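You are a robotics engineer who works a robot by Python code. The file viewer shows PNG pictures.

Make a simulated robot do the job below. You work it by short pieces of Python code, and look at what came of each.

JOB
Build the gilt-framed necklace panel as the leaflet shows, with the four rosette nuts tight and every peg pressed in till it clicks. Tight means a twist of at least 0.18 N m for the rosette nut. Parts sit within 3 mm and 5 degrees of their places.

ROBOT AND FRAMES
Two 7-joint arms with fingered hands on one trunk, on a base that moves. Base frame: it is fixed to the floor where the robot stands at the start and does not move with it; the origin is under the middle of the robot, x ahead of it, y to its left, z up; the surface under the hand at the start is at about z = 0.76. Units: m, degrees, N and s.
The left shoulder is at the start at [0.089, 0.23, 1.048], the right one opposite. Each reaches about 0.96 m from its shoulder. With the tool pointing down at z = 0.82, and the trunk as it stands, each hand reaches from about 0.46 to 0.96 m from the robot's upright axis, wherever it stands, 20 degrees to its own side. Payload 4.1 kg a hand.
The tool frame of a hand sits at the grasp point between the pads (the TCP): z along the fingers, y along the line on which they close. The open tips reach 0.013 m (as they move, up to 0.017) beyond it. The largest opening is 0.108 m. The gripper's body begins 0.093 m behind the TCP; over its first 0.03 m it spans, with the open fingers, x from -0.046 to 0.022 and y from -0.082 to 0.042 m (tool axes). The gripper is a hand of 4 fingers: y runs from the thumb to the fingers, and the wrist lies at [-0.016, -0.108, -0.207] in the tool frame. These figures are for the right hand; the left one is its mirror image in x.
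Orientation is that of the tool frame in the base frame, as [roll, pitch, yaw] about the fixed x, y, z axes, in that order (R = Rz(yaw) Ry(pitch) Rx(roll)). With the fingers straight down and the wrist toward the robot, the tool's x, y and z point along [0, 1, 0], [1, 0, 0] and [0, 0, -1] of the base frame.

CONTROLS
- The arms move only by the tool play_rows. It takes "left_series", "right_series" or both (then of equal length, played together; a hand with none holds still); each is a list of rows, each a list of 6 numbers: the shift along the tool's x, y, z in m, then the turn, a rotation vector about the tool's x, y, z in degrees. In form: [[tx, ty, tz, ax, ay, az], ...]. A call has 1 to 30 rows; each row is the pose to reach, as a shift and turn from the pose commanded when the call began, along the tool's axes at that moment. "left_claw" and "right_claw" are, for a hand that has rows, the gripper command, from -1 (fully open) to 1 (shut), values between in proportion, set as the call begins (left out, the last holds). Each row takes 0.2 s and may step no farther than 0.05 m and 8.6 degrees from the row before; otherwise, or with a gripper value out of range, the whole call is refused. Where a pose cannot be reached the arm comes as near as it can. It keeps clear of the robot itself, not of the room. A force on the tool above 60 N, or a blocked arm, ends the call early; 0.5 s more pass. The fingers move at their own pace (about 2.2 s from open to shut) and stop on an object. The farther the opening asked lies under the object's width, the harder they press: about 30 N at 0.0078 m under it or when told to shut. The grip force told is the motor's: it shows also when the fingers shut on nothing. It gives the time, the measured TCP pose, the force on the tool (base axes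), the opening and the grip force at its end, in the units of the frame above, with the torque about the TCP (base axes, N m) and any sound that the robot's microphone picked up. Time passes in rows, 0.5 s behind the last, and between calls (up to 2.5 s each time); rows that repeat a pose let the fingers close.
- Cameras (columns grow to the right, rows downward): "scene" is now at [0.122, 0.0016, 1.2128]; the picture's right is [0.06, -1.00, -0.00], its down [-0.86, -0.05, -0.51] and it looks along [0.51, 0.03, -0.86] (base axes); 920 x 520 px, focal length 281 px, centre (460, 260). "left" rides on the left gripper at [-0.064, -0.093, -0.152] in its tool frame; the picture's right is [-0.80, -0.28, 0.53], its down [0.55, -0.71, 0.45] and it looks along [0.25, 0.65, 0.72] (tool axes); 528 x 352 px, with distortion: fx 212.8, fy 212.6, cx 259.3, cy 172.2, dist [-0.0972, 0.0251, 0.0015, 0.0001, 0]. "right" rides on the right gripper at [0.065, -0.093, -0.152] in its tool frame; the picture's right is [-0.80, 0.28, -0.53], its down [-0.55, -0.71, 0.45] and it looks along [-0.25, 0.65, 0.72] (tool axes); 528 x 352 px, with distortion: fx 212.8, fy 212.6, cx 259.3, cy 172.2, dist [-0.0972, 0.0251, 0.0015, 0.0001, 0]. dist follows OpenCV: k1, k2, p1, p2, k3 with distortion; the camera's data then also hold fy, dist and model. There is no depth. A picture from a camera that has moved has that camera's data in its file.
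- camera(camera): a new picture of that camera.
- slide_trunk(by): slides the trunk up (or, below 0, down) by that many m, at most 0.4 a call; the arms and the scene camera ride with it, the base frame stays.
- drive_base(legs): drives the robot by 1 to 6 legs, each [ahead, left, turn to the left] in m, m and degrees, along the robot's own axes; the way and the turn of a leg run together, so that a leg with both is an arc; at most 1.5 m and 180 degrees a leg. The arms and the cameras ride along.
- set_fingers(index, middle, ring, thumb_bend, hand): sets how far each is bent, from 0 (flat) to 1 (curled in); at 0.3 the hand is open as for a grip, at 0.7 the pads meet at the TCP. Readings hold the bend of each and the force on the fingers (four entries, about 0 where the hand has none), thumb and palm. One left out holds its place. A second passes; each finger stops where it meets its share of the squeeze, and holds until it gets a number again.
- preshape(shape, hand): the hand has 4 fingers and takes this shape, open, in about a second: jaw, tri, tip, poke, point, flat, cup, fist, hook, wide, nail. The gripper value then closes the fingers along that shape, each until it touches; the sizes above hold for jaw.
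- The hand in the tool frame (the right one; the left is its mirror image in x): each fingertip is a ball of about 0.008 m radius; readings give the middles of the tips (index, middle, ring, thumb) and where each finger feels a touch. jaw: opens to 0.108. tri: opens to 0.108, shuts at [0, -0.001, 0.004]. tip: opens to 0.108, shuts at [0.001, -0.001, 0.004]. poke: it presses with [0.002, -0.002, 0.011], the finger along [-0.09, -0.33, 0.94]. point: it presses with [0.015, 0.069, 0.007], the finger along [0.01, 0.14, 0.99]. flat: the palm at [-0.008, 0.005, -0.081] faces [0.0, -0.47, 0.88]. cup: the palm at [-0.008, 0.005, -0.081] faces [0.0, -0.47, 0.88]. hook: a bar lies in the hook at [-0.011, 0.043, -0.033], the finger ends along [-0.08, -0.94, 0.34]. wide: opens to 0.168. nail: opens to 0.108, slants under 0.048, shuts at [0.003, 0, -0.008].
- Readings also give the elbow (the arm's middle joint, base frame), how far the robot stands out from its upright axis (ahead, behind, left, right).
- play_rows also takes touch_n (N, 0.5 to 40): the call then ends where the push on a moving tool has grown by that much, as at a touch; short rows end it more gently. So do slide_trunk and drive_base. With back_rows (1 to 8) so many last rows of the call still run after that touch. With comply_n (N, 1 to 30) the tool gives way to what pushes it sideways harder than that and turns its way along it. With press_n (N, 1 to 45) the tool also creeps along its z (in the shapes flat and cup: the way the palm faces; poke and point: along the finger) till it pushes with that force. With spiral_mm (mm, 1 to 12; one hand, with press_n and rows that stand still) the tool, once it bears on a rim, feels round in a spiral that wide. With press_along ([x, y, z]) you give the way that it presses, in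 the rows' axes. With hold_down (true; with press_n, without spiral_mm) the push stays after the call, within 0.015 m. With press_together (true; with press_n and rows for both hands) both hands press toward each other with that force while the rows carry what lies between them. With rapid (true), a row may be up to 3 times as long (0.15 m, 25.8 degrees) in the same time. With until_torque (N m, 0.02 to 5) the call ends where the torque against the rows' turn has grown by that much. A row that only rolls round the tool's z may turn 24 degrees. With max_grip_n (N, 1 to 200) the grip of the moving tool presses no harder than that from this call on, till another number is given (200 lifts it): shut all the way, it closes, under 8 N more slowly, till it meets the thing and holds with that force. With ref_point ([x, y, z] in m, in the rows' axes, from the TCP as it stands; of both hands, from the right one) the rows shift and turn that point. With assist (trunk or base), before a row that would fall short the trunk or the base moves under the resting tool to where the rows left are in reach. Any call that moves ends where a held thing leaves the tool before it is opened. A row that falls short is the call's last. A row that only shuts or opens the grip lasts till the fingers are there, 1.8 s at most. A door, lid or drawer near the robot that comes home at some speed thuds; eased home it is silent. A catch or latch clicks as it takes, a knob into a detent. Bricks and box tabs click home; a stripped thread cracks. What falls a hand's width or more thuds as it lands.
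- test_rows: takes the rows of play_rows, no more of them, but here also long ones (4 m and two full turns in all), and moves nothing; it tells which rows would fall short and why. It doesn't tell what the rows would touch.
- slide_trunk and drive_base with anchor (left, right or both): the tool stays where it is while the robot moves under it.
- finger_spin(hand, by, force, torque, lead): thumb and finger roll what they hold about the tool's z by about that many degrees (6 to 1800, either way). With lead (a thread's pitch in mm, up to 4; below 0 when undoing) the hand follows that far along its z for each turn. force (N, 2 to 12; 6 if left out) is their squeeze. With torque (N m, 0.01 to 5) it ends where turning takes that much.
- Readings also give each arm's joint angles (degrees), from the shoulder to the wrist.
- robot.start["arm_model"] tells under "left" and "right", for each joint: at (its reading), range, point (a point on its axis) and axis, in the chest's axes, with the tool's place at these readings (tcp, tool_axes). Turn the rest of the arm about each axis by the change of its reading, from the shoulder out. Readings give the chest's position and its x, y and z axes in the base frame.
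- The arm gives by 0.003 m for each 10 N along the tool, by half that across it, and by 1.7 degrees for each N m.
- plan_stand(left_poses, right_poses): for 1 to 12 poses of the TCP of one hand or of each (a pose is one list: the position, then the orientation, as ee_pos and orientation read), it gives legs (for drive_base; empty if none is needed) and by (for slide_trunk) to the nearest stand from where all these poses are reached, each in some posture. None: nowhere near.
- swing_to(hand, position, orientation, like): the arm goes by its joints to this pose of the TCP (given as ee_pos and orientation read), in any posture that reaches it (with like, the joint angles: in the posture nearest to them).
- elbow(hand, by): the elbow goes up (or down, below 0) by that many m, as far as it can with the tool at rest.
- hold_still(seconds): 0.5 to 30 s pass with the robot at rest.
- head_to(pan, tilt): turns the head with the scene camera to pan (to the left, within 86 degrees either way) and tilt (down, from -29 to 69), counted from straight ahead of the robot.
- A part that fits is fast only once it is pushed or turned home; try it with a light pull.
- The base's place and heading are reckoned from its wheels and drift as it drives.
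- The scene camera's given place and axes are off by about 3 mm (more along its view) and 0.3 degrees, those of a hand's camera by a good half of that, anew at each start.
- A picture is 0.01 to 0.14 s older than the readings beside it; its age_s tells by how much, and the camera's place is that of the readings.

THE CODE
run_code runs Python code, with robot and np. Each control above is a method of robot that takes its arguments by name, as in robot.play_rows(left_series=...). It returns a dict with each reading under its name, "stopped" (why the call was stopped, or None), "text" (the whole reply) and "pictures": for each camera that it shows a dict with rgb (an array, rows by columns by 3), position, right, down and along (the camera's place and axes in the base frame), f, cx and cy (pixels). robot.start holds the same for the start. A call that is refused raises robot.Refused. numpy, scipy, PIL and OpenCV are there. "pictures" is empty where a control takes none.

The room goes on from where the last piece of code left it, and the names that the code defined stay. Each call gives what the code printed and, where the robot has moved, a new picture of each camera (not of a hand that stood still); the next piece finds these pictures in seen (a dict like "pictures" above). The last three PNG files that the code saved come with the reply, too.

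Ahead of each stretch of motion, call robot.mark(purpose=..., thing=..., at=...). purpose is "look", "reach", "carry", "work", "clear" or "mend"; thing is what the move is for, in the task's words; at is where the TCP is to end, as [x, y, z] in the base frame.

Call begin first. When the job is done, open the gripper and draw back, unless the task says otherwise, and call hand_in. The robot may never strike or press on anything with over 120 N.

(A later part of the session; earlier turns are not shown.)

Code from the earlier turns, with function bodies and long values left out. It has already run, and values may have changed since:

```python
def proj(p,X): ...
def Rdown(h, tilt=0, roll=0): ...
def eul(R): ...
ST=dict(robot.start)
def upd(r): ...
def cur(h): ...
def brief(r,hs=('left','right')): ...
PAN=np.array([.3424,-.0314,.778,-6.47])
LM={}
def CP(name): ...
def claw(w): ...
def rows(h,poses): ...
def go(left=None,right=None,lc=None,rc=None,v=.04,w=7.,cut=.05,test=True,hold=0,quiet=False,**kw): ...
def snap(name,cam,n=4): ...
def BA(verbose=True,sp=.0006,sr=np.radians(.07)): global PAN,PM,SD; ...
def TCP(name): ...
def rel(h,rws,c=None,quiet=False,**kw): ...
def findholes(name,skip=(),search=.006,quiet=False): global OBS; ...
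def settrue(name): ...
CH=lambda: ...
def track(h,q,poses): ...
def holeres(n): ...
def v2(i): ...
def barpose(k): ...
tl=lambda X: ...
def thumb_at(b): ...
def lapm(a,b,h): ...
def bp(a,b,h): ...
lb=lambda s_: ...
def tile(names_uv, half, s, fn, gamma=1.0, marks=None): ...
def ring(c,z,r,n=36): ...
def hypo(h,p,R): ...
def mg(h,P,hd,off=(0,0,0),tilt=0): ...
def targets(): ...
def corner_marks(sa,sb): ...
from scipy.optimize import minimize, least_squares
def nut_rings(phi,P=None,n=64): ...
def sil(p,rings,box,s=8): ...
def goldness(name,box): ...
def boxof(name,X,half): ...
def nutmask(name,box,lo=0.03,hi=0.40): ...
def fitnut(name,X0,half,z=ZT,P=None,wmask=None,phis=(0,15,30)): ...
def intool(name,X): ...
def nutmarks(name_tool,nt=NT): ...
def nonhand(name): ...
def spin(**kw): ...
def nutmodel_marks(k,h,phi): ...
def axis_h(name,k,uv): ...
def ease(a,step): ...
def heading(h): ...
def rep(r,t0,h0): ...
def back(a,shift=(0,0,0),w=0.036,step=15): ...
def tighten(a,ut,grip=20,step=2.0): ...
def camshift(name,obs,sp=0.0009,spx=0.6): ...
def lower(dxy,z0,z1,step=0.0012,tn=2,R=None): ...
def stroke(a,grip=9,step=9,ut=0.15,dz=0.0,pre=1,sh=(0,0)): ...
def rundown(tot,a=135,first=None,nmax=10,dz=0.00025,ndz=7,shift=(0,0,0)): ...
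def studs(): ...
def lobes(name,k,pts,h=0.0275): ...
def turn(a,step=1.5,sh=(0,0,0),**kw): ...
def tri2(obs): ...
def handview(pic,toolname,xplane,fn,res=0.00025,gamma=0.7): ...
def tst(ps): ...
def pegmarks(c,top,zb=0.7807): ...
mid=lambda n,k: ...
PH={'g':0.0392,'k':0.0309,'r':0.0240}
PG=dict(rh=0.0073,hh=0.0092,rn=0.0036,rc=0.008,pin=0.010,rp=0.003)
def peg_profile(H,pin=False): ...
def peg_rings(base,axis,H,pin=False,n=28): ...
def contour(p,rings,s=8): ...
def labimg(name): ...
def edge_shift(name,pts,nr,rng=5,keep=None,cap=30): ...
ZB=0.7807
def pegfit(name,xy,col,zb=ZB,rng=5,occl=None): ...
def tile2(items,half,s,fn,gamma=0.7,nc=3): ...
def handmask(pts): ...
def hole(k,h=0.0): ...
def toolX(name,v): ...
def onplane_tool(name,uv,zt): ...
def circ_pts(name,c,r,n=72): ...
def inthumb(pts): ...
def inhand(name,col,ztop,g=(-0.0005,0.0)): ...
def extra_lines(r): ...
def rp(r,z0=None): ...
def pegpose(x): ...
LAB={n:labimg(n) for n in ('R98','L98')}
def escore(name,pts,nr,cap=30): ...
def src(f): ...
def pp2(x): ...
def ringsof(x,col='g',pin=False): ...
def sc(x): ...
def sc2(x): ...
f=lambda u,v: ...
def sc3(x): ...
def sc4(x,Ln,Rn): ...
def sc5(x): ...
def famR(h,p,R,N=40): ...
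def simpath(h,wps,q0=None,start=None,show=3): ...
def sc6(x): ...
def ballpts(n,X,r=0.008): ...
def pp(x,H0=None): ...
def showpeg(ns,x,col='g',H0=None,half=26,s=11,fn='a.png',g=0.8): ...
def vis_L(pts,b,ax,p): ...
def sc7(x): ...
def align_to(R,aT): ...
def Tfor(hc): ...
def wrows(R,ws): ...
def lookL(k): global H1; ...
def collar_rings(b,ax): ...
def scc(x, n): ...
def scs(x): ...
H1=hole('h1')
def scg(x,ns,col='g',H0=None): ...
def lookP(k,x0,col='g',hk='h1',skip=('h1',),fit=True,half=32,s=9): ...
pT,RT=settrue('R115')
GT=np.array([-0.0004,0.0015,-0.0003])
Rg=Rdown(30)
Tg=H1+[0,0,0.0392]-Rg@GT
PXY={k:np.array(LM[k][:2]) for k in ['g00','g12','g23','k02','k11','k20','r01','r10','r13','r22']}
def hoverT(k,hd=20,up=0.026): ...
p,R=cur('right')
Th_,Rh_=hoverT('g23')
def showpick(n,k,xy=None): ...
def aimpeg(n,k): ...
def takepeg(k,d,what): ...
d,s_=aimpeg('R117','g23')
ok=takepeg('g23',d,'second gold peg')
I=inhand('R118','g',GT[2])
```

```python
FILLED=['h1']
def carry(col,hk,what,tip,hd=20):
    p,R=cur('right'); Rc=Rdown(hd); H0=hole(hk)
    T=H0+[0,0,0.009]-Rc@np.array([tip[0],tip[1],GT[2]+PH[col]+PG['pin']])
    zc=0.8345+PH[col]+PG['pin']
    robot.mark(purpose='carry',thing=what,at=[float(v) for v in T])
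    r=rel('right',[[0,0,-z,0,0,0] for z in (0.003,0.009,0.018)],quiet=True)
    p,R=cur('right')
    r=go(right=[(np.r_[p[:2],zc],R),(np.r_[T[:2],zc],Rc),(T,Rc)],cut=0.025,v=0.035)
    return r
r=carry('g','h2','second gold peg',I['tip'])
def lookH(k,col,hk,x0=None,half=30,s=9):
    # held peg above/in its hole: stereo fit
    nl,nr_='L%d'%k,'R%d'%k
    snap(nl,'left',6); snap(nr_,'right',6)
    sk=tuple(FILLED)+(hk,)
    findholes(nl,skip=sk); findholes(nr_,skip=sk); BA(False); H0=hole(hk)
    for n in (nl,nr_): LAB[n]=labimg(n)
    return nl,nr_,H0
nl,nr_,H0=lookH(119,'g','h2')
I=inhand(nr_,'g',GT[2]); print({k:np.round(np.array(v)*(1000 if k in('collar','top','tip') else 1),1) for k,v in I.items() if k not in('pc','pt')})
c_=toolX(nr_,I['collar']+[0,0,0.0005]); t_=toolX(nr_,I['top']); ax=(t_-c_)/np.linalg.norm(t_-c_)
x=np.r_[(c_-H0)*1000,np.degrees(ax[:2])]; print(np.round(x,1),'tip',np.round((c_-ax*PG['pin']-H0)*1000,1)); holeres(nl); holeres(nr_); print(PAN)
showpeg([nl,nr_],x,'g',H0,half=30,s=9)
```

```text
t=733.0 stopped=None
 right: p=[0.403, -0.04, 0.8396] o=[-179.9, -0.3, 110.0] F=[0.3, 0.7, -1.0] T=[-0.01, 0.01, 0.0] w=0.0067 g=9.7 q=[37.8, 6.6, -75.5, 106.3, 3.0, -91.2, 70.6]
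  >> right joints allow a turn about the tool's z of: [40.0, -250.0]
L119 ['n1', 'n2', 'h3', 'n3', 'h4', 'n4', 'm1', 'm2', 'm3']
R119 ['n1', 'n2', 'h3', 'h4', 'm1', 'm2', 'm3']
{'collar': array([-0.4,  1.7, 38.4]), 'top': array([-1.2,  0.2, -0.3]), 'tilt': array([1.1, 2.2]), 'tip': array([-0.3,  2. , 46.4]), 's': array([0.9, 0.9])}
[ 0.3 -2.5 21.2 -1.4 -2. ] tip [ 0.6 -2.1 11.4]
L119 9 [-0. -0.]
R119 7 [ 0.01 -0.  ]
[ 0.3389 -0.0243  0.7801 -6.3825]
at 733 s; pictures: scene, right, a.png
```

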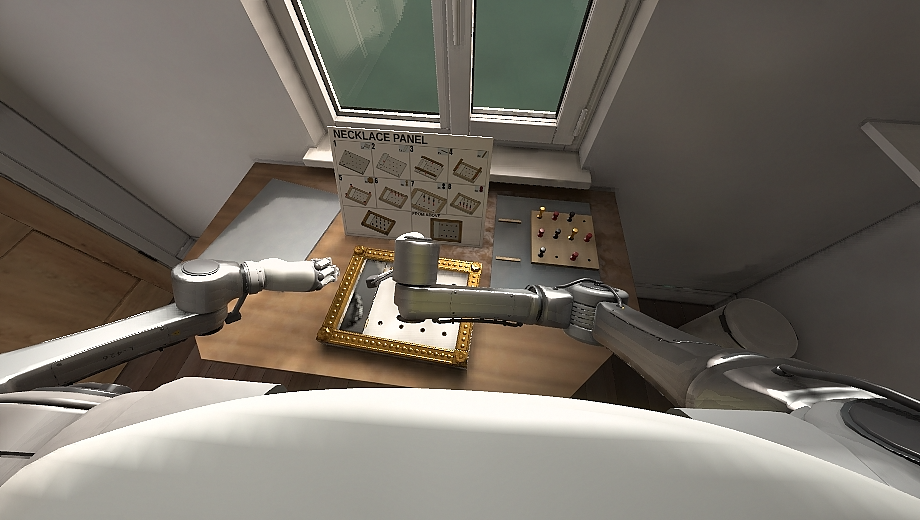

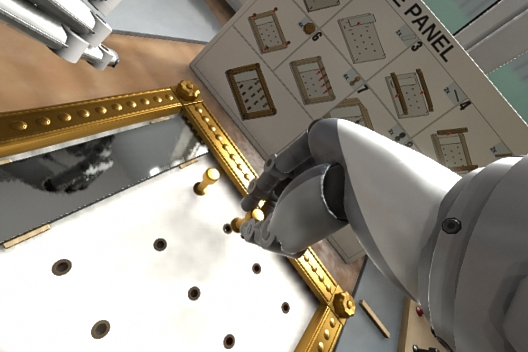

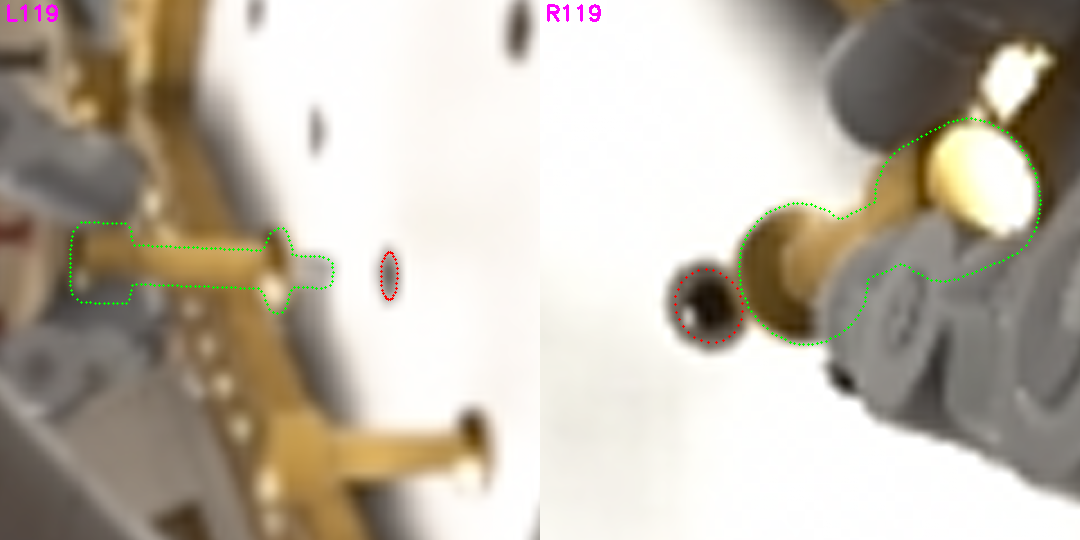

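```python
def heldfit(nl,nr_,col,H0,x0,occL=None):
    pL,pR=CP(nl),CP(nr_); H=PH[col]; t=np.linspace(0,2*np.pi,60,endpoint=False)
    def circle(c,ax,r):
        e1=np.cross(ax,[0,1,0]); e1/=np.linalg.norm(e1); e2=np.cross(ax,e1)
        uv=proj(pR,c+r*(np.outer(np.cos(t),e1)+np.outer(np.sin(t),e2)))
        tn=np.roll(uv,-1,0)-np.roll(uv,1,0); tn/=np.linalg.norm(tn,axis=1)[:,None]
        return uv,np.c_[-tn[:,1],tn[:,0]]
    b,ax=pp(x0,H0)
    uv,_=circle(b+0.0005*ax,ax,PG['rc']); rl=uv-uv.mean(0); an=np.degrees(np.arctan2(-rl[:,1],rl[:,0]))%360
    k1=(~inthumb(uv))&(an>(65 if col!='r' else 100))&(an<320)
    uv,_=circle(b+H*ax,ax,PG['rh']-0.0008); k2=~inthumb(uv)
    def f(x):
        b,ax=pp(x,H0)
        uv,nr=circle(b+0.0005*ax,ax,PG['rc']); s=escore(nr_,uv[k1],nr[k1]).mean()
        uv,nr=circle(b+H*ax,ax,PG['rh']-0.0008); s+=0.7*escore(nr_,uv[k2],nr[k2]).mean()
        pts,nr=contour(pL,peg_rings(b,ax,H,x[2]>9)); cu=np.ravel(proj(pL,b)); hu=np.ravel(proj(pL,b+(H-0.013)*ax)); d=hu-cu
        k=((pts-cu)@d)<d@d
        if occL is not None: k&=~occL(pts)
        s+=1.3*escore(nl,pts[k],nr[k],cap=50).mean()
        return -s
    o=minimize(f,x0,method='Nelder-Mead',options=dict(initial_simplex=x0+np.vstack([np.zeros(5),np.diag([.4,.4,.7,.7,.7])]),maxfev=260))
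    b,ax=pp(o.x,H0); print('held',np.round(o.x,1),round(o.fun,2),'tip',np.round((b-ax*PG['pin']-H0)*1000,1),'top in tool',np.round(intool(nr_,b+H*ax)*1000,1))
    return o.x
x=heldfit(nl,nr_,'g',H0,x)
showpeg([nl,nr_],x,'g',H0,half=24,s=11)
```

```text
held [-0.3 -2.5 21.9 -1.4 -2.1] -1.99 tip [-0.1 -2.1 12.2] top in tool [-1.1 -0.4 -1. ]
at 733 s; pictures: a.png
```

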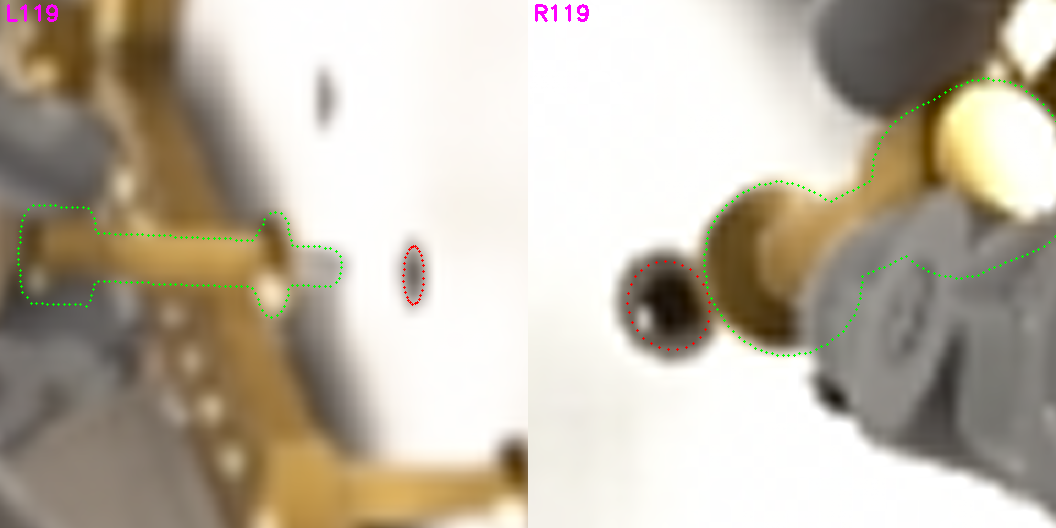

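```python
def setin(nr_,x,col,H0,what,F=4.5):
    pT,RT=settrue(nr_); b,ax=pp(x,H0); bT=RT.T@(b-pT); aT=RT.T@ax
    Rv=align_to(RT,aT); h0=x[2]/1000
    Tf=lambda hc:H0+[0,0,hc]-Rv@bT
    hs=[h0-0.003,(h0-0.003+0.012)/2,0.012,0.0105,0.009,0.0078,0.0068,0.0058,0.0048,0.0038,0.0028,0.0018,0.0008]
    robot.mark(purpose='work',thing=what+' into its hole',at=[float(v) for v in Tf(0.005)])
    r=rel('right',rows('right',[(Tf(h),Rv) for h in hs]),touch_n=F)
    print(ST.get('right_touch'))
    return r
r=setin(nr_,x,'g',H0,'second gold peg')
nl,nr_,H0=lookH(120,'g','h2')
x=heldfit(nl,nr_,'g',H0,np.array([0,0,6,0,0.]))
showpeg([nl,nr_],x,'g',H0,half=24,s=11)
```

```text
t=735.6 stopped=stopped in row 11 (right hand): the force on the tool changed by as much as was asked; the commanded pose now lies on the row's line, as far along as the tool got
 right: p=[0.4044, -0.0351, 0.8247] o=[-177.8, 1.4, 110.1] F=[-0.1, -0.1, -0.3] T=[0.01, 0.0, 0.01] w=0.0064 g=10.2 q=[37.9, 5.3, -75.8, 103.0, 4.1, -91.1, 69.8]
  >> right joints allow a turn about the tool's z of: [40.0, -250.0]
  >> stopped in row 11 (right hand): the force on the tool changed by as much as was asked; the commanded pose now lies on the row's line, as far along as the tool got
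  tips [[0.0104, 0.0077, 0.0048], [-0.0103, 0.0061, 0.0042], [-0.0263, -0.0051, -0.0711], [0.0, -0.014, 0.0029]] [3.4, 7.7, 0.0, 0.0, 9.1, 0.0]
[[0.0057, 0.0042, 0.0037], [-0.0063, 0.0032, 0.0041], None, [-0.0001, -0.008, 0.0029]]
L120 ['n1', 'n2', 'h3', 'n3', 'h4', 'n4', 'm1', 'm2', 'm3']
R120 ['n1', 'n2', 'h3', 'h4', 'm1', 'm2']
held [-0.2  0.   6.4  0.8 -0.6] -2.06 tip [-0.3  0.1 -3.4] top in tool [-0.9  0.2 -0.8]
at 736 s; pictures: scene, right, a.png
```

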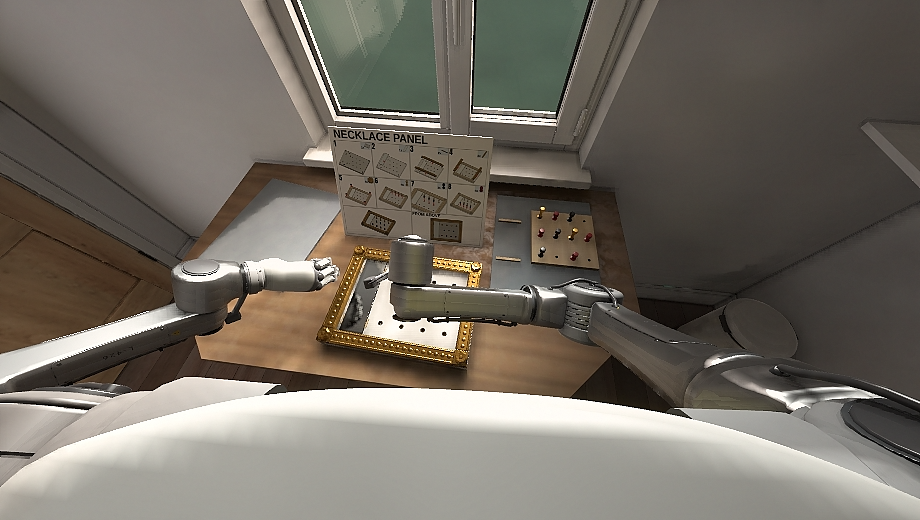

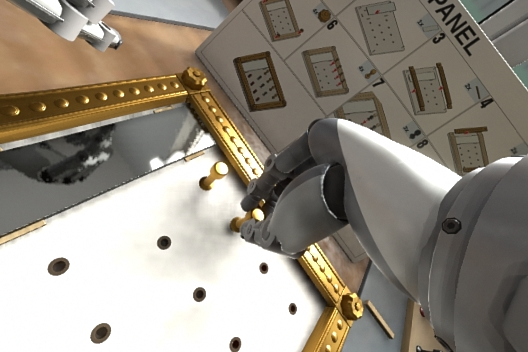

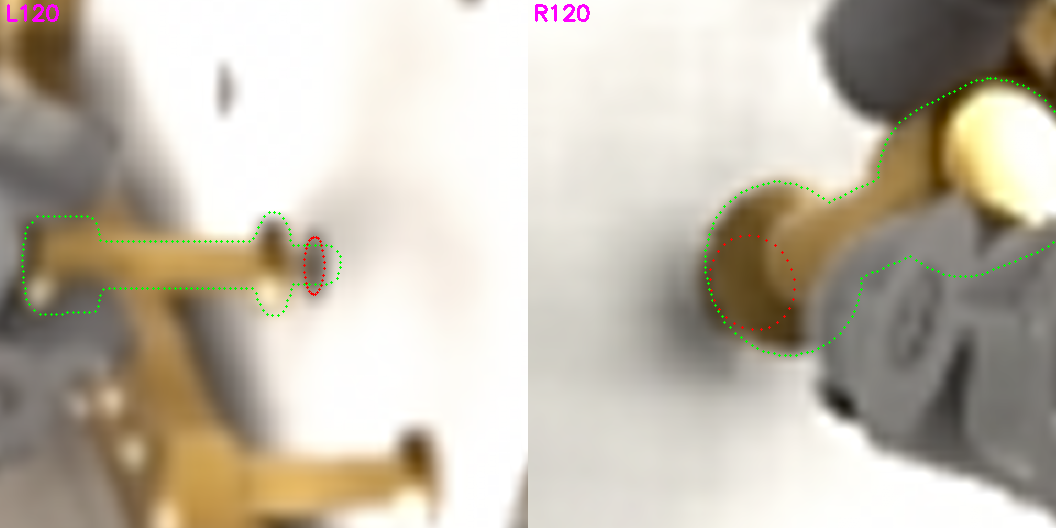

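```python
pT,RT=settrue(nr_)
r=rel('right',wrows(RT,[[0,0,-0.001*i] for i in (1.2,2.4,3.6,4.6,5.6,5.6,5.6)]),touch_n=8)
print(ST.get('right_touch'),ST['right_mean force'])
nl,nr_,H0=lookH(121,'g','h2')
x=heldfit(nl,nr_,'g',H0,np.array([0,0,5,0,0.]))
showpeg([nl,nr_],x,'g',H0,half=24,s=11)
```

```text
t=737.6 stopped=stopped in row 7 (right hand): the force on the tool changed by as much as was asked; the commanded pose now lies on the row's line, as far along as the tool got
 right: p=[0.4044, -0.0376, 0.8232] o=[-177.9, 1.2, 110.0] F=[1.1, 0.5, 1.5] T=[0.0, -0.02, -0.01] w=0.0064 g=9.7 q=[37.8, 5.3, -75.8, 102.7, 3.9, -90.8, 69.7]
  >> right joints allow a turn about the tool's z of: [40.0, -250.0]
  >> stopped in row 7 (right hand): the force on the tool changed by as much as was asked; the commanded pose now lies on the row's line, as far along as the tool got
  tips [[0.0094, 0.0081, 0.0037], [-0.0103, 0.0061, 0.0042], [-0.0263, -0.0051, -0.0711], [0.0, -0.014, 0.0029]] [3.4, 8.1, 0.0, 0.0, 9.1, 0.0]
[[0.0047, 0.0031, 0.0042], [-0.0054, 0.0034, 0.0037], None, [0.0001, -0.0073, 0.0028]] [-0.95, -0.37, 7.37]
L121 ['n1', 'n2', 'h3', 'n3', 'h4', 'n4', 'm1', 'm2', 'm3']
R121 ['n1', 'n2', 'h3', 'h4', 'm1', 'm2']
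held [-0.4  0.   5.2  0.7 -0.7] -2.1 tip [-0.5  0.1 -4.6] top in tool [-0.8 -0.  -1.1]
at 738 s; pictures: scene, a.png
```

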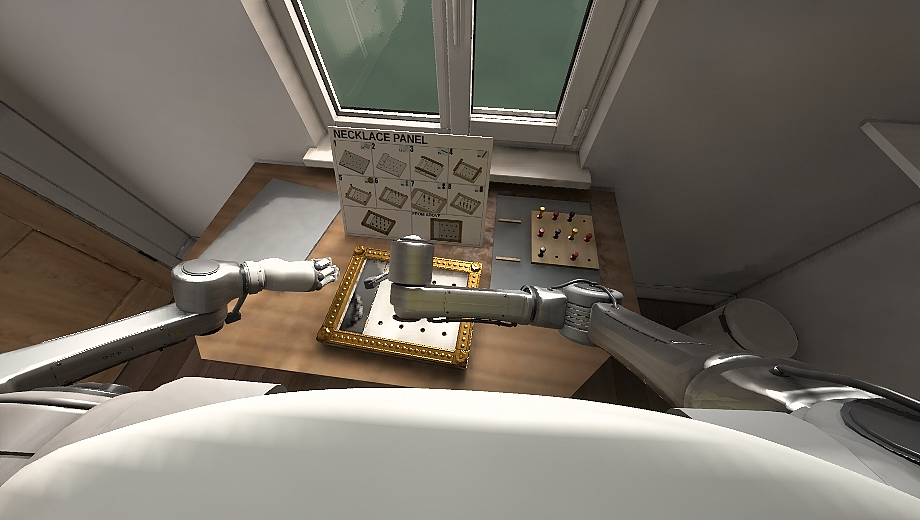

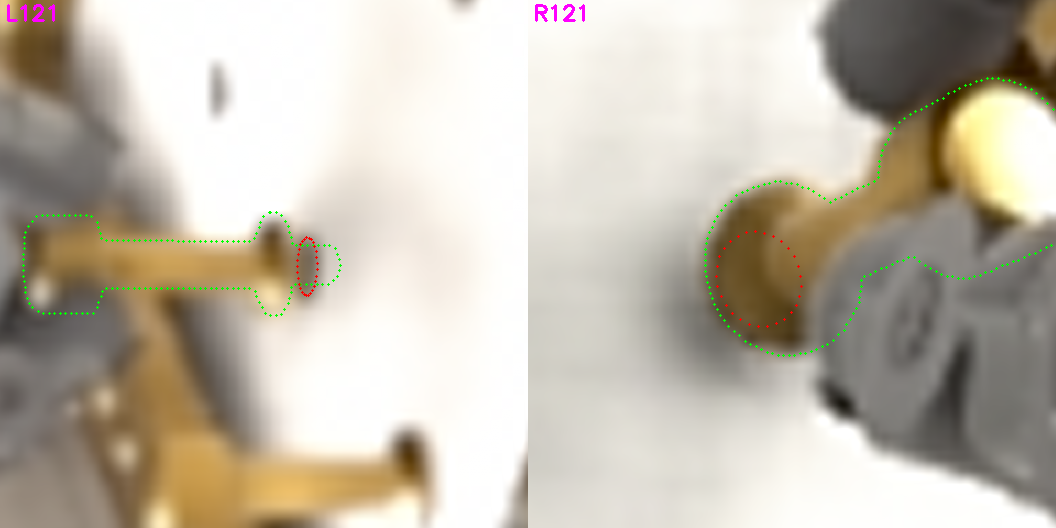

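```python
pT,RT=settrue(nr_)
r=rel('right',wrows(RT,[[0.00003*i,0,-0.001*i] for i in (2,4,5.5,7,8,9,9,9)]))
print(ST.get('right_touch'),ST['right_mean force'])
nl,nr_,H0=lookH(122,'g','h2')
x=heldfit(nl,nr_,'g',H0,np.array([0,0,2,0,0.]))
showpeg([nl,nr_],x,'g',H0,half=24,s=11)
```

```text
t=739.7 stopped=None
 right: p=[0.4035, -0.0358, 0.8172] o=[-177.9, 1.3, 110.1] F=[0.4, -0.1, 8.5] T=[-0.03, -0.03, 0.04] w=0.0064 g=10.3 q=[37.5, 5.2, -76.0, 101.8, 3.5, -89.8, 69.8]
  >> right joints allow a turn about the tool's z of: [40.0, -250.0]
  tips [[0.01, 0.0079, 0.0038], [-0.0088, 0.0057, 0.0036], [-0.0263, -0.0051, -0.0711], [0.0, -0.0146, 0.0025]] [4.3, 9.4, 0.0, 0.0, 9.6, 0.0]
[[0.0057, 0.0043, 0.0035], [-0.0065, 0.0024, 0.0028], None, [0.0014, -0.0088, 0.0024]] [0.47, 0.31, 9.27]
L122 ['n1', 'n2', 'h3', 'n3', 'h4', 'n4', 'm1', 'm2', 'm3']
R122 ['n1', 'n2', 'h3', 'h4', 'm1', 'm2']
held [-0.4  0.6  2.   0.9  0.8] -2.13 tip [-0.5  0.4 -7.8] top in tool [-0.3 -0.2 -3.6]
at 740 s; pictures: scene, right, a.png
```

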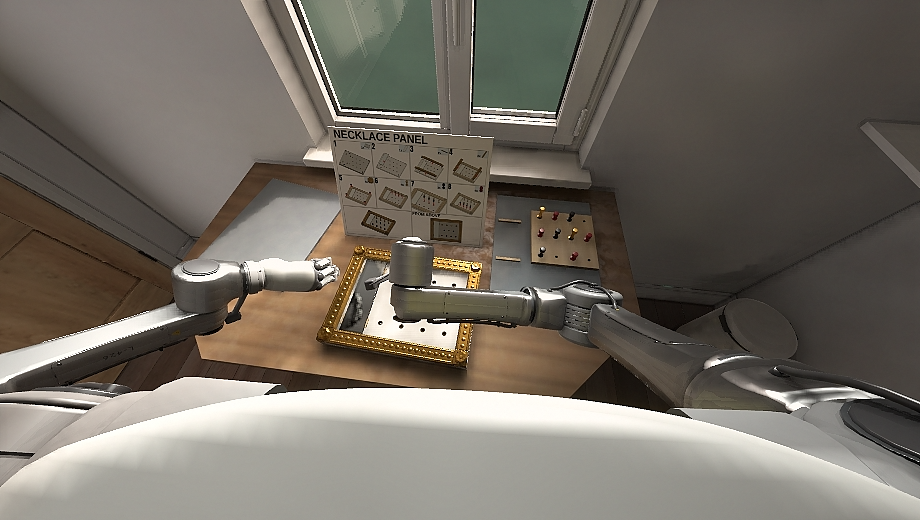

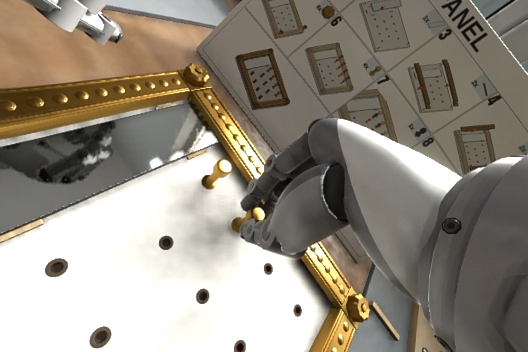

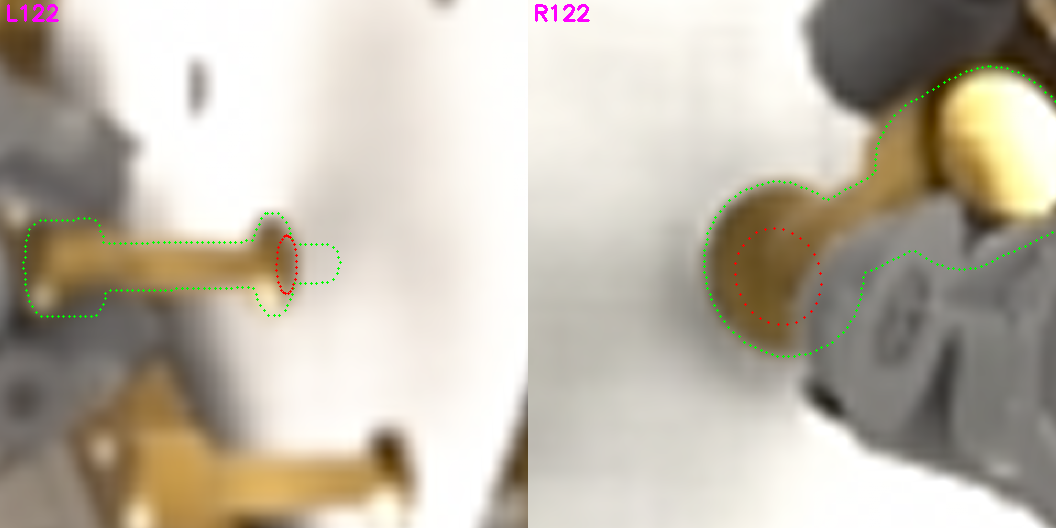

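```python
WO=0.024; IDX=np.array([0.0092,WO/2+0.0072,0.004])
def overtop(nr_,x,col,H0,what,relax=0.004):
    pT,RT=settrue(nr_); b,ax=pp(x,H0); top=b+PH[col]*ax
    Rk=Rdown(heading('right') if False else np.degrees(np.arctan2(RT[1,1],RT[0,1])))
    T=top+[0,0,0.0075+0.004]-Rk@IDX
    robot.mark(purpose='reach',thing='top of the '+what,at=[float(v) for v in T])
    up=T[2]-pT[2]; d=T-pT
    P_=[pT,pT,pT+[0,0,0.004],pT+[0,0,up*0.7],pT+[d[0]*0.15,d[1]*0.15,up+0.001],pT+[d[0]*0.55,d[1]*0.55,up+0.002],pT+[d[0]*0.9,d[1]*0.9,up+0.001],T]
    Rs=[RT,RT,RT,RT]+[Rk]*4
    rw=rows('right',list(zip(P_,Rs)))
    rw=[np.r_[np.array(a[:3])+RT.T@np.array([0,0,relax*(0.8 if i==0 else 1)]),a[3:]] for i,a in enumerate(rw)]
    r=rel('right',rw,c=claw(WO)); return r
r=overtop(nr_,x,'g',H0,'second gold peg',relax=0.003)
def lookT(k,col,hk,x0):
    nl,nr_,H0=lookH(k,col,hk)
    o=minimize(scg,x0,args=([nl,nr_],col,H0),method='Nelder-Mead',options=dict(initial_simplex=x0+np.vstack([np.zeros(5),np.diag([.5,.5,.7,1,1])]),maxfev=240)); x=o.x
    b,ax=pp(x,H0); pT,RT=TCP(nr_); bl=pT+RT@np.array(ST['right_fingertips'][0])
    print('peg',np.round(x,1),round(o.fun,2),'top',np.round((b+PH[col]*ax-H0)*1000,1),'ball',np.round((bl-H0)*1000,1))
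    bb=np.vstack([ballpts(n,bl,0.0075) for n in (nr_,)])
    tile2([(n,tuple(np.ravel(proj(CP(n),b+0.6*PH[col]*ax))),[(contour(CP(n),peg_rings(b,ax,PH[col]))[0],(0,255,0)),(ballpts(n,bl,0.0075),(255,0,0))]) for n in (nl,nr_)],30,9,'a.png',gamma=0.8)
    return nl,nr_,H0,x
nl,nr_,H0,x=lookT(123,'g','h2',x)
```

```text
t=741.6 stopped=None
 right: p=[0.3896, -0.0515, 0.8354] o=[179.9, -0.1, 110.1] F=[-0.1, -0.3, 1.6] T=[-0.02, -0.03, 0.0] w=0.024 g=0.1 q=[35.4, 7.8, -76.2, 108.7, 0.5, -91.8, 70.1]
  >> right joints allow a turn about the tool's z of: [40.0, -260.0]
  tips [[0.0094, 0.0202, 0.0052], [-0.0089, 0.0202, 0.0045], [-0.0266, -0.0082, -0.0598], [-0.0012, -0.0214, 0.0029]] [0.5, 0.1, 0.0, 0.0, 0.0, 0.1]
L123 ['n1', 'n2', 'h3', 'n3', 'h4', 'n4', 'm1', 'm2', 'm3']
R123 ['n1', 'n2', 'h4', 'm1', 'm2', 'm3']
peg [-0.1  0.2  1.6 -3.2  1.4] -1.45 top [-2.3  1.2 40.7] ball [ 1.7  1.4 50.5]
at 742 s; pictures: scene, right, a.png
```

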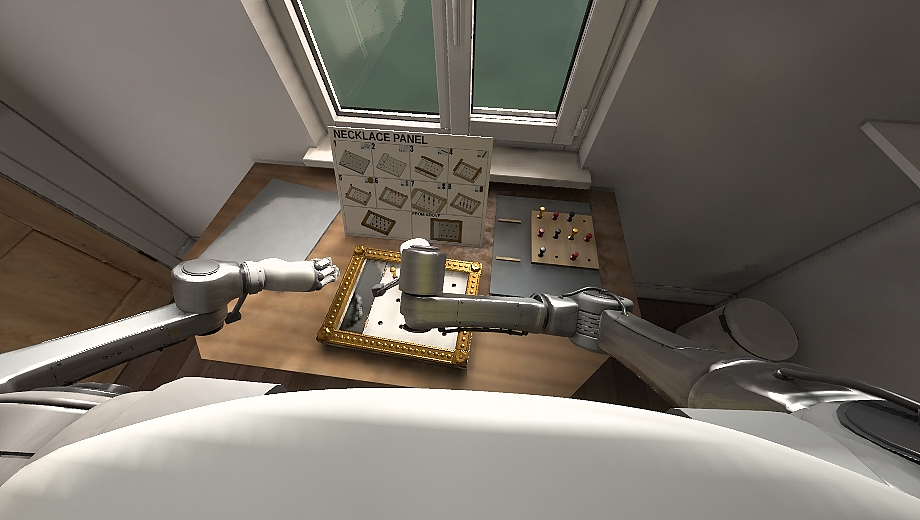

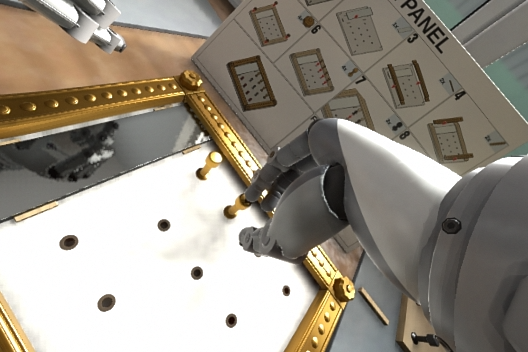

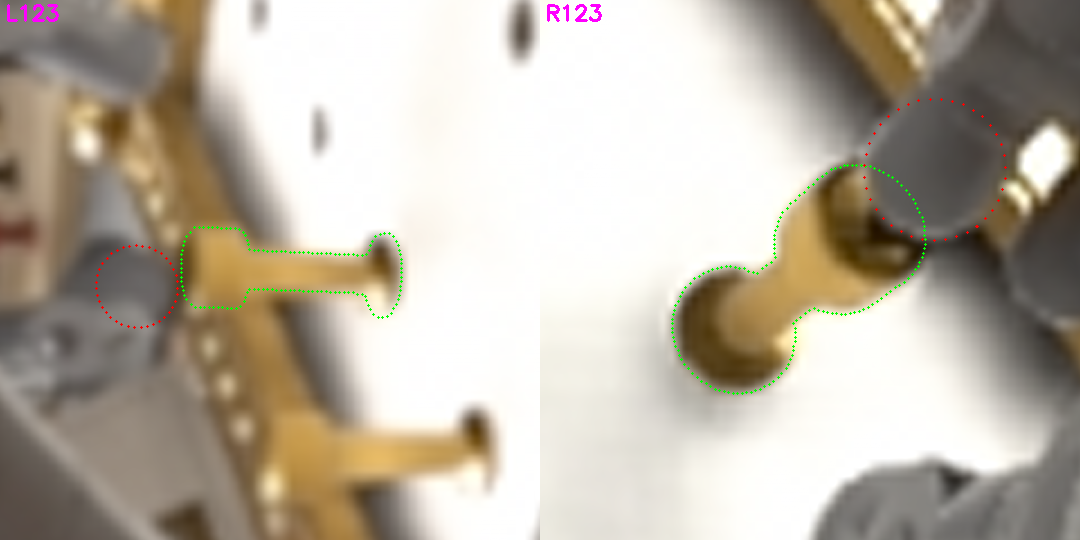

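```python
print(ST.get('right_touch'))
def presshome(nr_,x,col,H0,what,lift=0.0,over=0.0085):
    pT,RT=settrue(nr_); b,ax=pp(x,H0); top=b+PH[col]*ax
    bl=pT+RT@np.array([0.0093,0.0200,0.0045]); yv=RT[:,1]; xv=RT[:,0]
    off=-0.001*yv-0.0007*xv
    s0=top+off+[0,0,0.0097]-bl                 # in touch
    e=H0+[0,0,PH[col]+0.0097-over]+off+0.0025*yv-bl
    n=int(np.ceil((s0[2]-e[2])/0.0013))
    ws=[np.r_[s0[:2]*0.6,max(s0[2]+0.002,lift)],np.r_[s0[:2],s0[2]+0.001]]+[s0+(e-s0)*i/n for i in range(1,n+1)]
    robot.mark(purpose='work',thing=what+': press till it clicks',at=[float(v) for v in H0+[0,0,PH[col]+0.0097]-RT@np.array([0.0093,0.0200,0.0045])])
    r=rel('right',wrows(RT,ws+[ws[-1]]*2),touch_n=24)
    print(ST.get('right_touch'),ST['right_mean force']); return r
r=presshome(nr_,x,'g',H0,'second gold peg',lift=0.001)
nl,nr_,H0,x=lookT(124,'g','h2',np.zeros(5))
```

```text
[[0.005, 0.022, 0.0127], None, None, None]
t=744.3 stopped=None
 right: p=[0.3888, -0.0525, 0.8318] o=[179.0, -0.6, 110.2] F=[-1.7, -0.9, 17.8] T=[0.33, -0.24, 0.02] w=0.0239 g=0.0 q=[35.4, 8.5, -76.9, 108.5, -0.1, -90.4, 71.0]
 heard: snap
  >> right joints allow a turn about the tool's z of: [40.0, -260.0]
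  >> heard: snap
  tips [[0.0093, 0.0169, 0.0045], [-0.0089, 0.0202, 0.0045], [-0.0266, -0.0082, -0.0598], [-0.0012, -0.0214, 0.0029]] [17.6, 0.0, 0.0, 0.0, 0.0, 0.0]
[[0.0089, 0.0185, 0.0133], None, None, None] [-0.76, -0.09, 17.7]
L124 ['n1', 'n2', 'h3', 'n3', 'h4', 'n4', 'm1', 'm2', 'm3']
R124 ['n1', 'n2', 'h4', 'm1', 'm2', 'm3']
peg [ 0.5  0.1 -0.3 -0.6  0.1] -1.43 top [ 0.   0.2 38.9] ball [-1.5 -0.4 48.4]
at 744 s; pictures: scene, right, a.png
```

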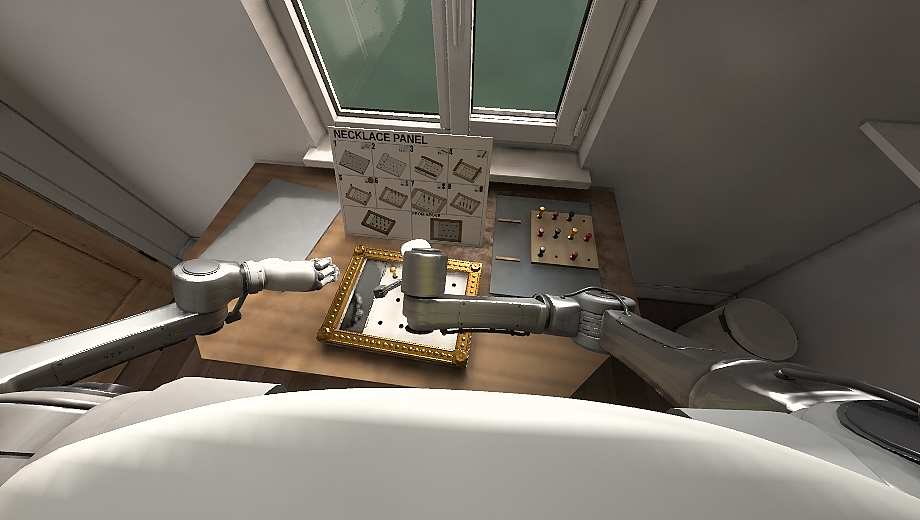

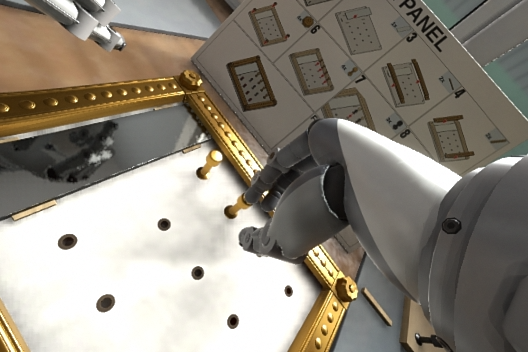

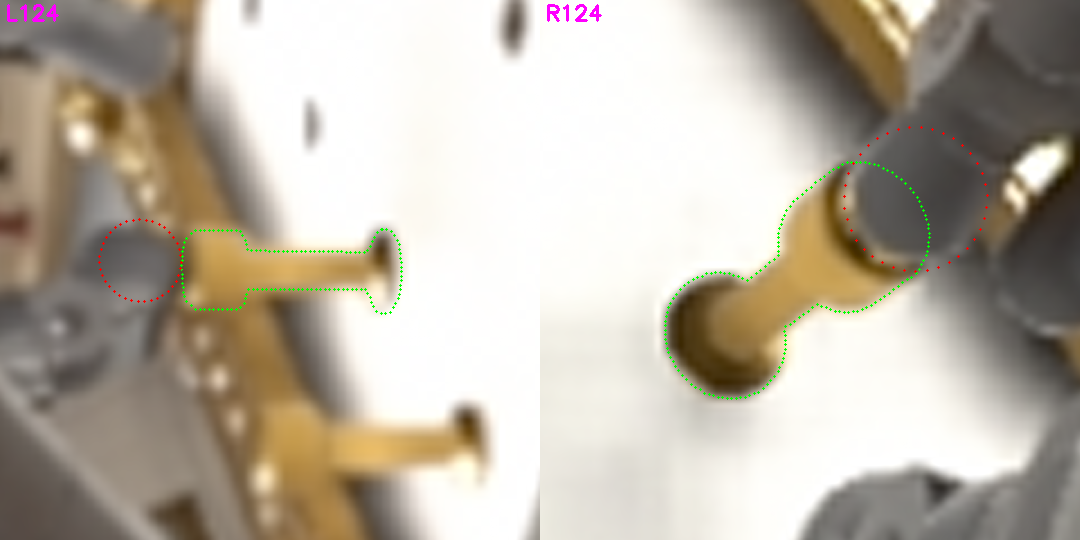

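```python
FILLED.append('h2')
def setcmd(col,H0,RT,over=0.0085):
    yv=RT[:,1]; xv=RT[:,0]
    pc=H0+[0,0,PH[col]+0.0097-over]-0.001*yv-0.0007*xv+0.0025*yv-RT@np.array([0.0093,0.0200,0.0045])
    ST['right_ee_pos']=pc.tolist(); ST['right_orientation']=eul(RT); return pc
def topeg(k,what,n,hd=20):
    p,R=cur('right'); Th_,Rh_=hoverT(k,hd)
    robot.mark(purpose='reach',thing=what,at=[float(v) for v in Th_])
    zc=0.866
    r=go(right=[(np.r_[p[:2],zc],R),(np.r_[Th_[:2],zc],Rh_),(Th_,Rh_)],rc=claw(0.034),cut=0.025)
    snap(n,'right',6)
    return aimpeg(n,k)
setcmd('g',H0,TCP('R123')[1])
d,s_=topeg('g12','third gold peg','R125')
```

```text
t=748.5 stopped=None
 right: p=[0.558, -0.4782, 0.8452] o=[-179.8, 0.2, 109.7] F=[0.3, 0.2, 0.4] T=[0.03, -0.05, 0.0] w=0.0336 g=0.0 q=[28.9, 59.0, -51.3, 110.8, 34.9, -51.5, 41.6]
  >> right joints allow a turn about the tool's z of: [90.0, -210.0]
g12 xy [ 0.5631 -0.4778] score 0.65 shift tool [-1.1  3.1 26. ]
at 748 s; pictures: scene, right, a.png
```

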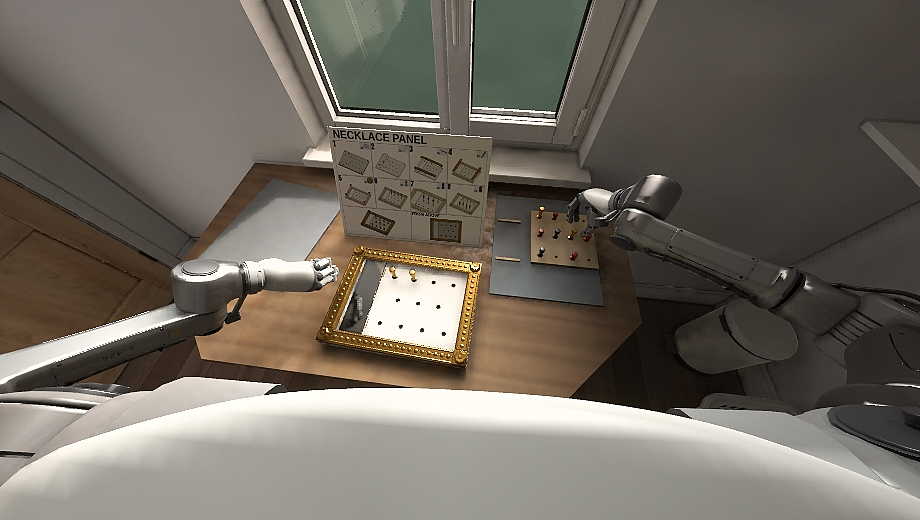

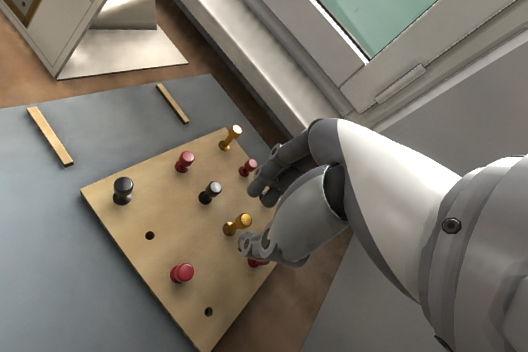

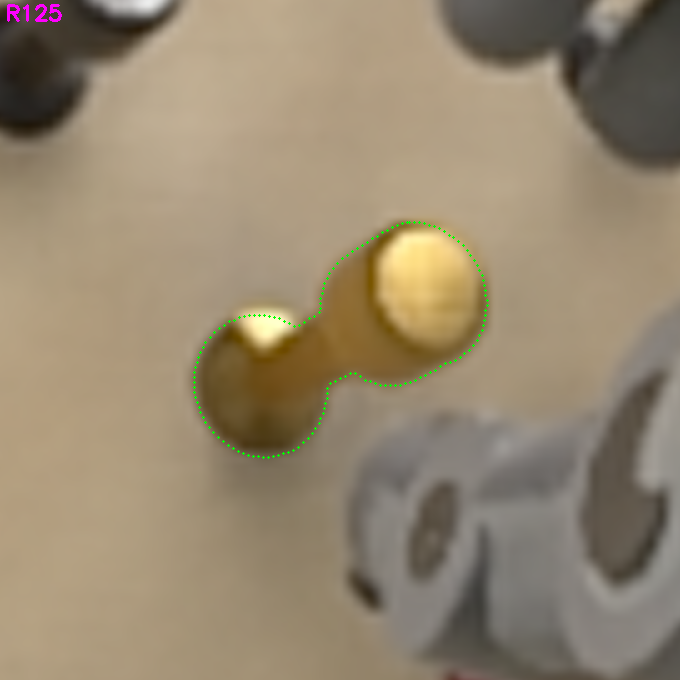

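```python
GT=np.array([-0.0008,0.0004,-0.0005]); d=d+np.array([0.0004,0.0011,0.0002])
def pI(I): print({k:np.round(np.array(v)*(1000 if k in('collar','top','tip') else 1),1) for k,v in I.items() if k not in('pc','pt')})
def pick_and_carry(k,d,hk,what,n,hd=20):
    col=k[0]
    if not takepeg(k,d,what): return None
    snap('R%d'%n,'right',6); I=inhand('R%d'%n,col,GT[2]); pI(I)
    if np.abs(I['tilt']).max()>7 or min(I['s'])<0.25:
        tile2([('R%d'%n,(250,218),[(I['pc'],(0,255,0)),(I['pt'],(0,255,255))])],26,12,'b.png'); print('check grip'); return None
    r=carry(col,hk,what,I['tip'],hd)
    if r is None: return None
    return measure_held(n+1,col,hk)
def measure_held(n,col,hk,occL=None):
    nl,nr_,H0=lookH(n,col,hk)
    I=inhand(nr_,col,GT[2]); pI(I)
    c_=toolX(nr_,I['collar']+[0,0,0.0005]); t_=toolX(nr_,I['top']); ax=(t_-c_)/np.linalg.norm(t_-c_)
    x=np.r_[(c_-H0)*1000,np.degrees(ax[:2])]; print('mono',np.round(x,1))
    x=heldfit(nl,nr_,col,H0,x,occL)
    showpeg([nl,nr_],x,col,H0,half=28,s=10)
    return nl,nr_,H0,x
out=pick_and_carry('g12',d,'h3','third gold peg',126)
```

```text
t=751.9 stopped=None
 right: p=[0.5642, -0.478, 0.8179] o=[-179.8, 0.2, 109.7] F=[-0.1, -0.3, -0.3] T=[-0.01, 0.0, -0.01] w=0.0063 g=7.1 q=[28.1, 56.4, -52.1, 106.9, 33.2, -49.4, 40.5]
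  >> right joints allow a turn about the tool's z of: [200.0, -200.0]
  tips [[0.0088, 0.0069, 0.0037], [-0.0091, 0.01, 0.0038], [-0.0271, -0.0076, -0.0609], [-0.0001, -0.0138, 0.0025]] [2.2, 2.9, 0.0, 0.0, 4.8, 0.0]
[[0.0045, 0.0044, 0.0051], [-0.0056, 0.0048, 0.0035], None, [-0.0008, -0.0083, 0.0033]]
{'collar': array([-0.4, -0.5, 38.2]), 'top': array([-1.5, -0.1, -0.5]), 'tilt': array([ 1.6, -0.6]), 'tip': array([-0.2, -0.5, 46.2]), 's': array([0.6, 0.7])}
t=757.5 stopped=None
 right: p=[0.398, -0.0922, 0.8387] o=[-180.0, -0.1, 110.1] F=[0.2, 0.1, 0.1] T=[-0.03, 0.0, 0.0] w=0.0073 g=6.8 q=[35.6, 14.1, -75.9, 114.1, 2.4, -91.3, 70.4]
  >> right joints allow a turn about the tool's z of: [40.0, -260.0]
L127 ['n1', 'n2', 'n3', 'h4', 'n4', 'm1', 'm2', 'm3']
R127 ['n1', 'n2', 'n3', 'h4', 'm1', 'm2', 'm3']
{'collar': array([-2.2,  0.5, 38.2]), 'top': array([-2.4,  0.8, -0.5]), 'tilt': array([ 0.3, -0.4]), 'tip': array([-2.1,  0.4, 46.2]), 's': array([0.9, 1. ])}
mono [-0.2 -3.2 19.5  0.5 -0.3]
held [-1.1 -3.  21.   0.2 -0.2] -1.94 tip [-1.2 -3.  11.2] top in tool [-1.7 -0.2 -1.9]
at 757 s; pictures: scene, right, a.png
```

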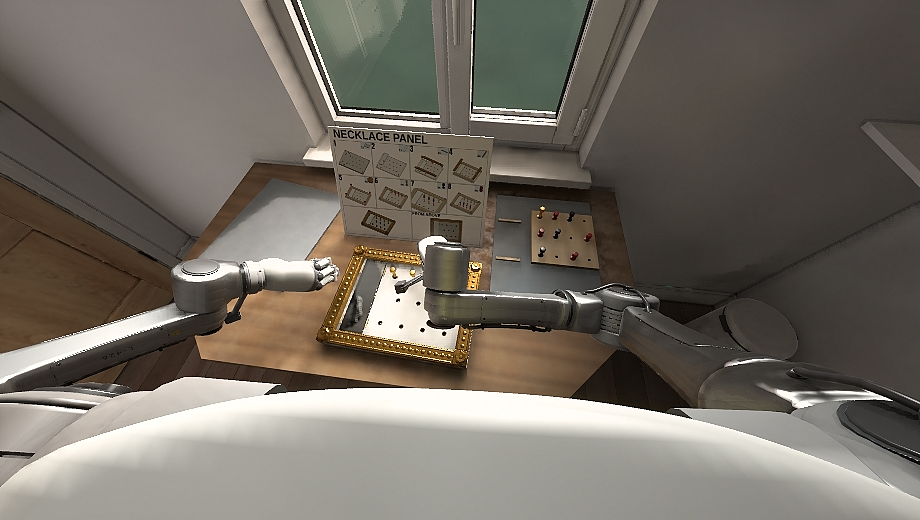

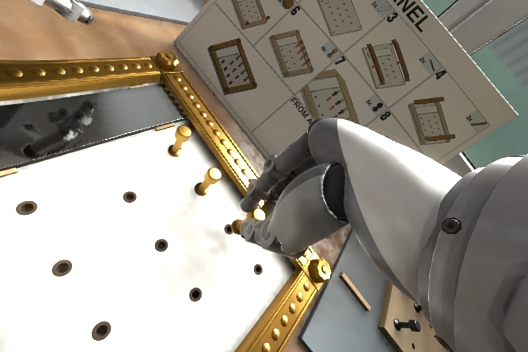

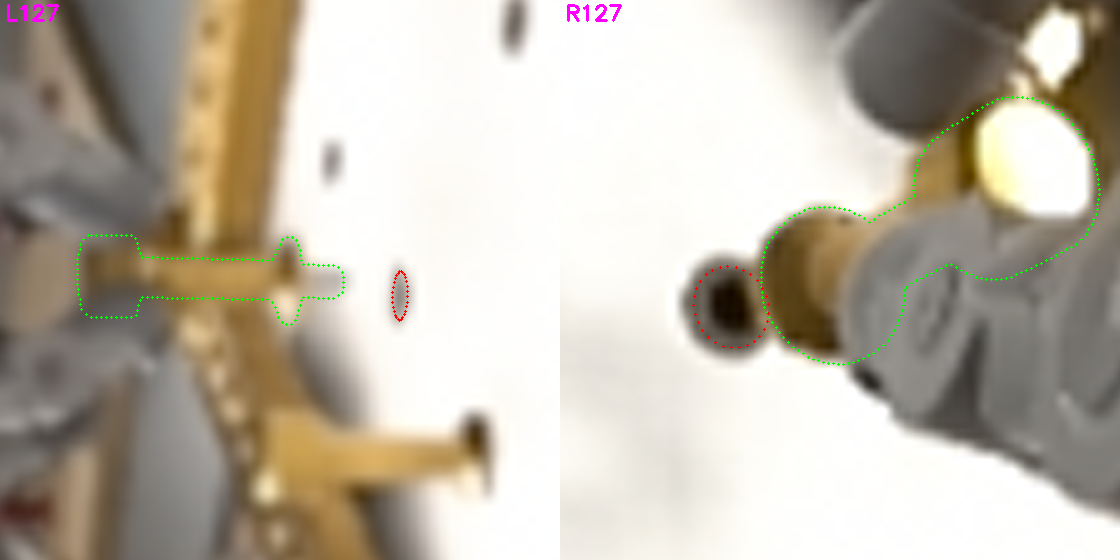

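```python
print(ST['right_finger forces'])
def setin(nr_,x,col,H0,what,F=7.5,hend=0.0):
    pT,RT=settrue(nr_); b,ax=pp(x,H0); bT=RT.T@(b-pT); aT=RT.T@ax
    Rv=align_to(RT,aT); h0=x[2]/1000
    Tf=lambda hc:H0+[0,0,hc]-Rv@bT
    hs=[h0-0.003,(h0-0.003+0.012)/2,0.012,0.0105,0.009]+list(np.linspace(0.0076,hend,7))+[hend]
    robot.mark(purpose='work',thing=what+' into its hole',at=[float(v) for v in Tf(0.005)])
    r=rel('right',rows('right',[(Tf(h),Rv) for h in hs]),c=1.0,max_grip_n=10.5,touch_n=F)
    print(ST.get('right_touch'),ST['right_mean force'])
    return r
def after_set(n,col,hk,occL=None):
    nl,nr_,H0=lookH(n,col,hk)
    x=heldfit(nl,nr_,col,H0,np.array([0,0,5.3,0,0.]),occL)
    showpeg([nl,nr_],x,col,H0,half=24,s=11); return nl,nr_,H0,x
nl,nr_,H0,x=out
r=setin(nr_,x,'g',H0,'third gold peg')
nl,nr_,H0,x=after_set(128,'g','h3')
```

```text
[1.8, 4.4, 0.0, 0.0, 5.9, 0.0]
t=759.8 stopped=stopped in row 9 (right hand): the force on the tool changed by as much as was asked; the commanded pose now lies on the row's line, as far along as the tool got
 right: p=[0.3967, -0.087, 0.8266] o=[-180.0, 0.0, 110.2] F=[-0.3, 0.9, 2.8] T=[-0.05, 0.0, 0.01] w=0.0075 g=10.3 q=[35.1, 13.5, -76.4, 112.2, 1.6, -89.7, 70.6]
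  >> right joints allow a turn about the tool's z of: [40.0, -260.0]
  >> stopped in row 9 (right hand): the force on the tool changed by as much as was asked; the commanded pose now lies on the row's line, as far along as the tool got
  tips [[0.0088, 0.0067, 0.0038], [-0.0106, 0.0082, 0.0028], [-0.0273, -0.0055, -0.0715], [-0.0001, -0.0138, 0.0025]] [4.2, 6.4, 0.1, 0.0, 8.3, 0.0]
[[0.0051, 0.0033, 0.0038], [-0.007, 0.005, 0.0029], None, [-0.002, -0.0082, 0.0028]] [-0.03, -0.01, -0.09]
L128 ['n1', 'n2', 'n3', 'h4', 'n4', 'm1', 'm2', 'm3']
R128 ['n1', 'n2', 'n3', 'h4', 'm1', 'm2', 'm3']
held [-1.1  1.8 10.   1.3 -0.7] -2.1 tip [-1.3  2.   0.2] top in tool [-2.   0.1 -1.7]
at 760 s; pictures: scene, right, a.png
```

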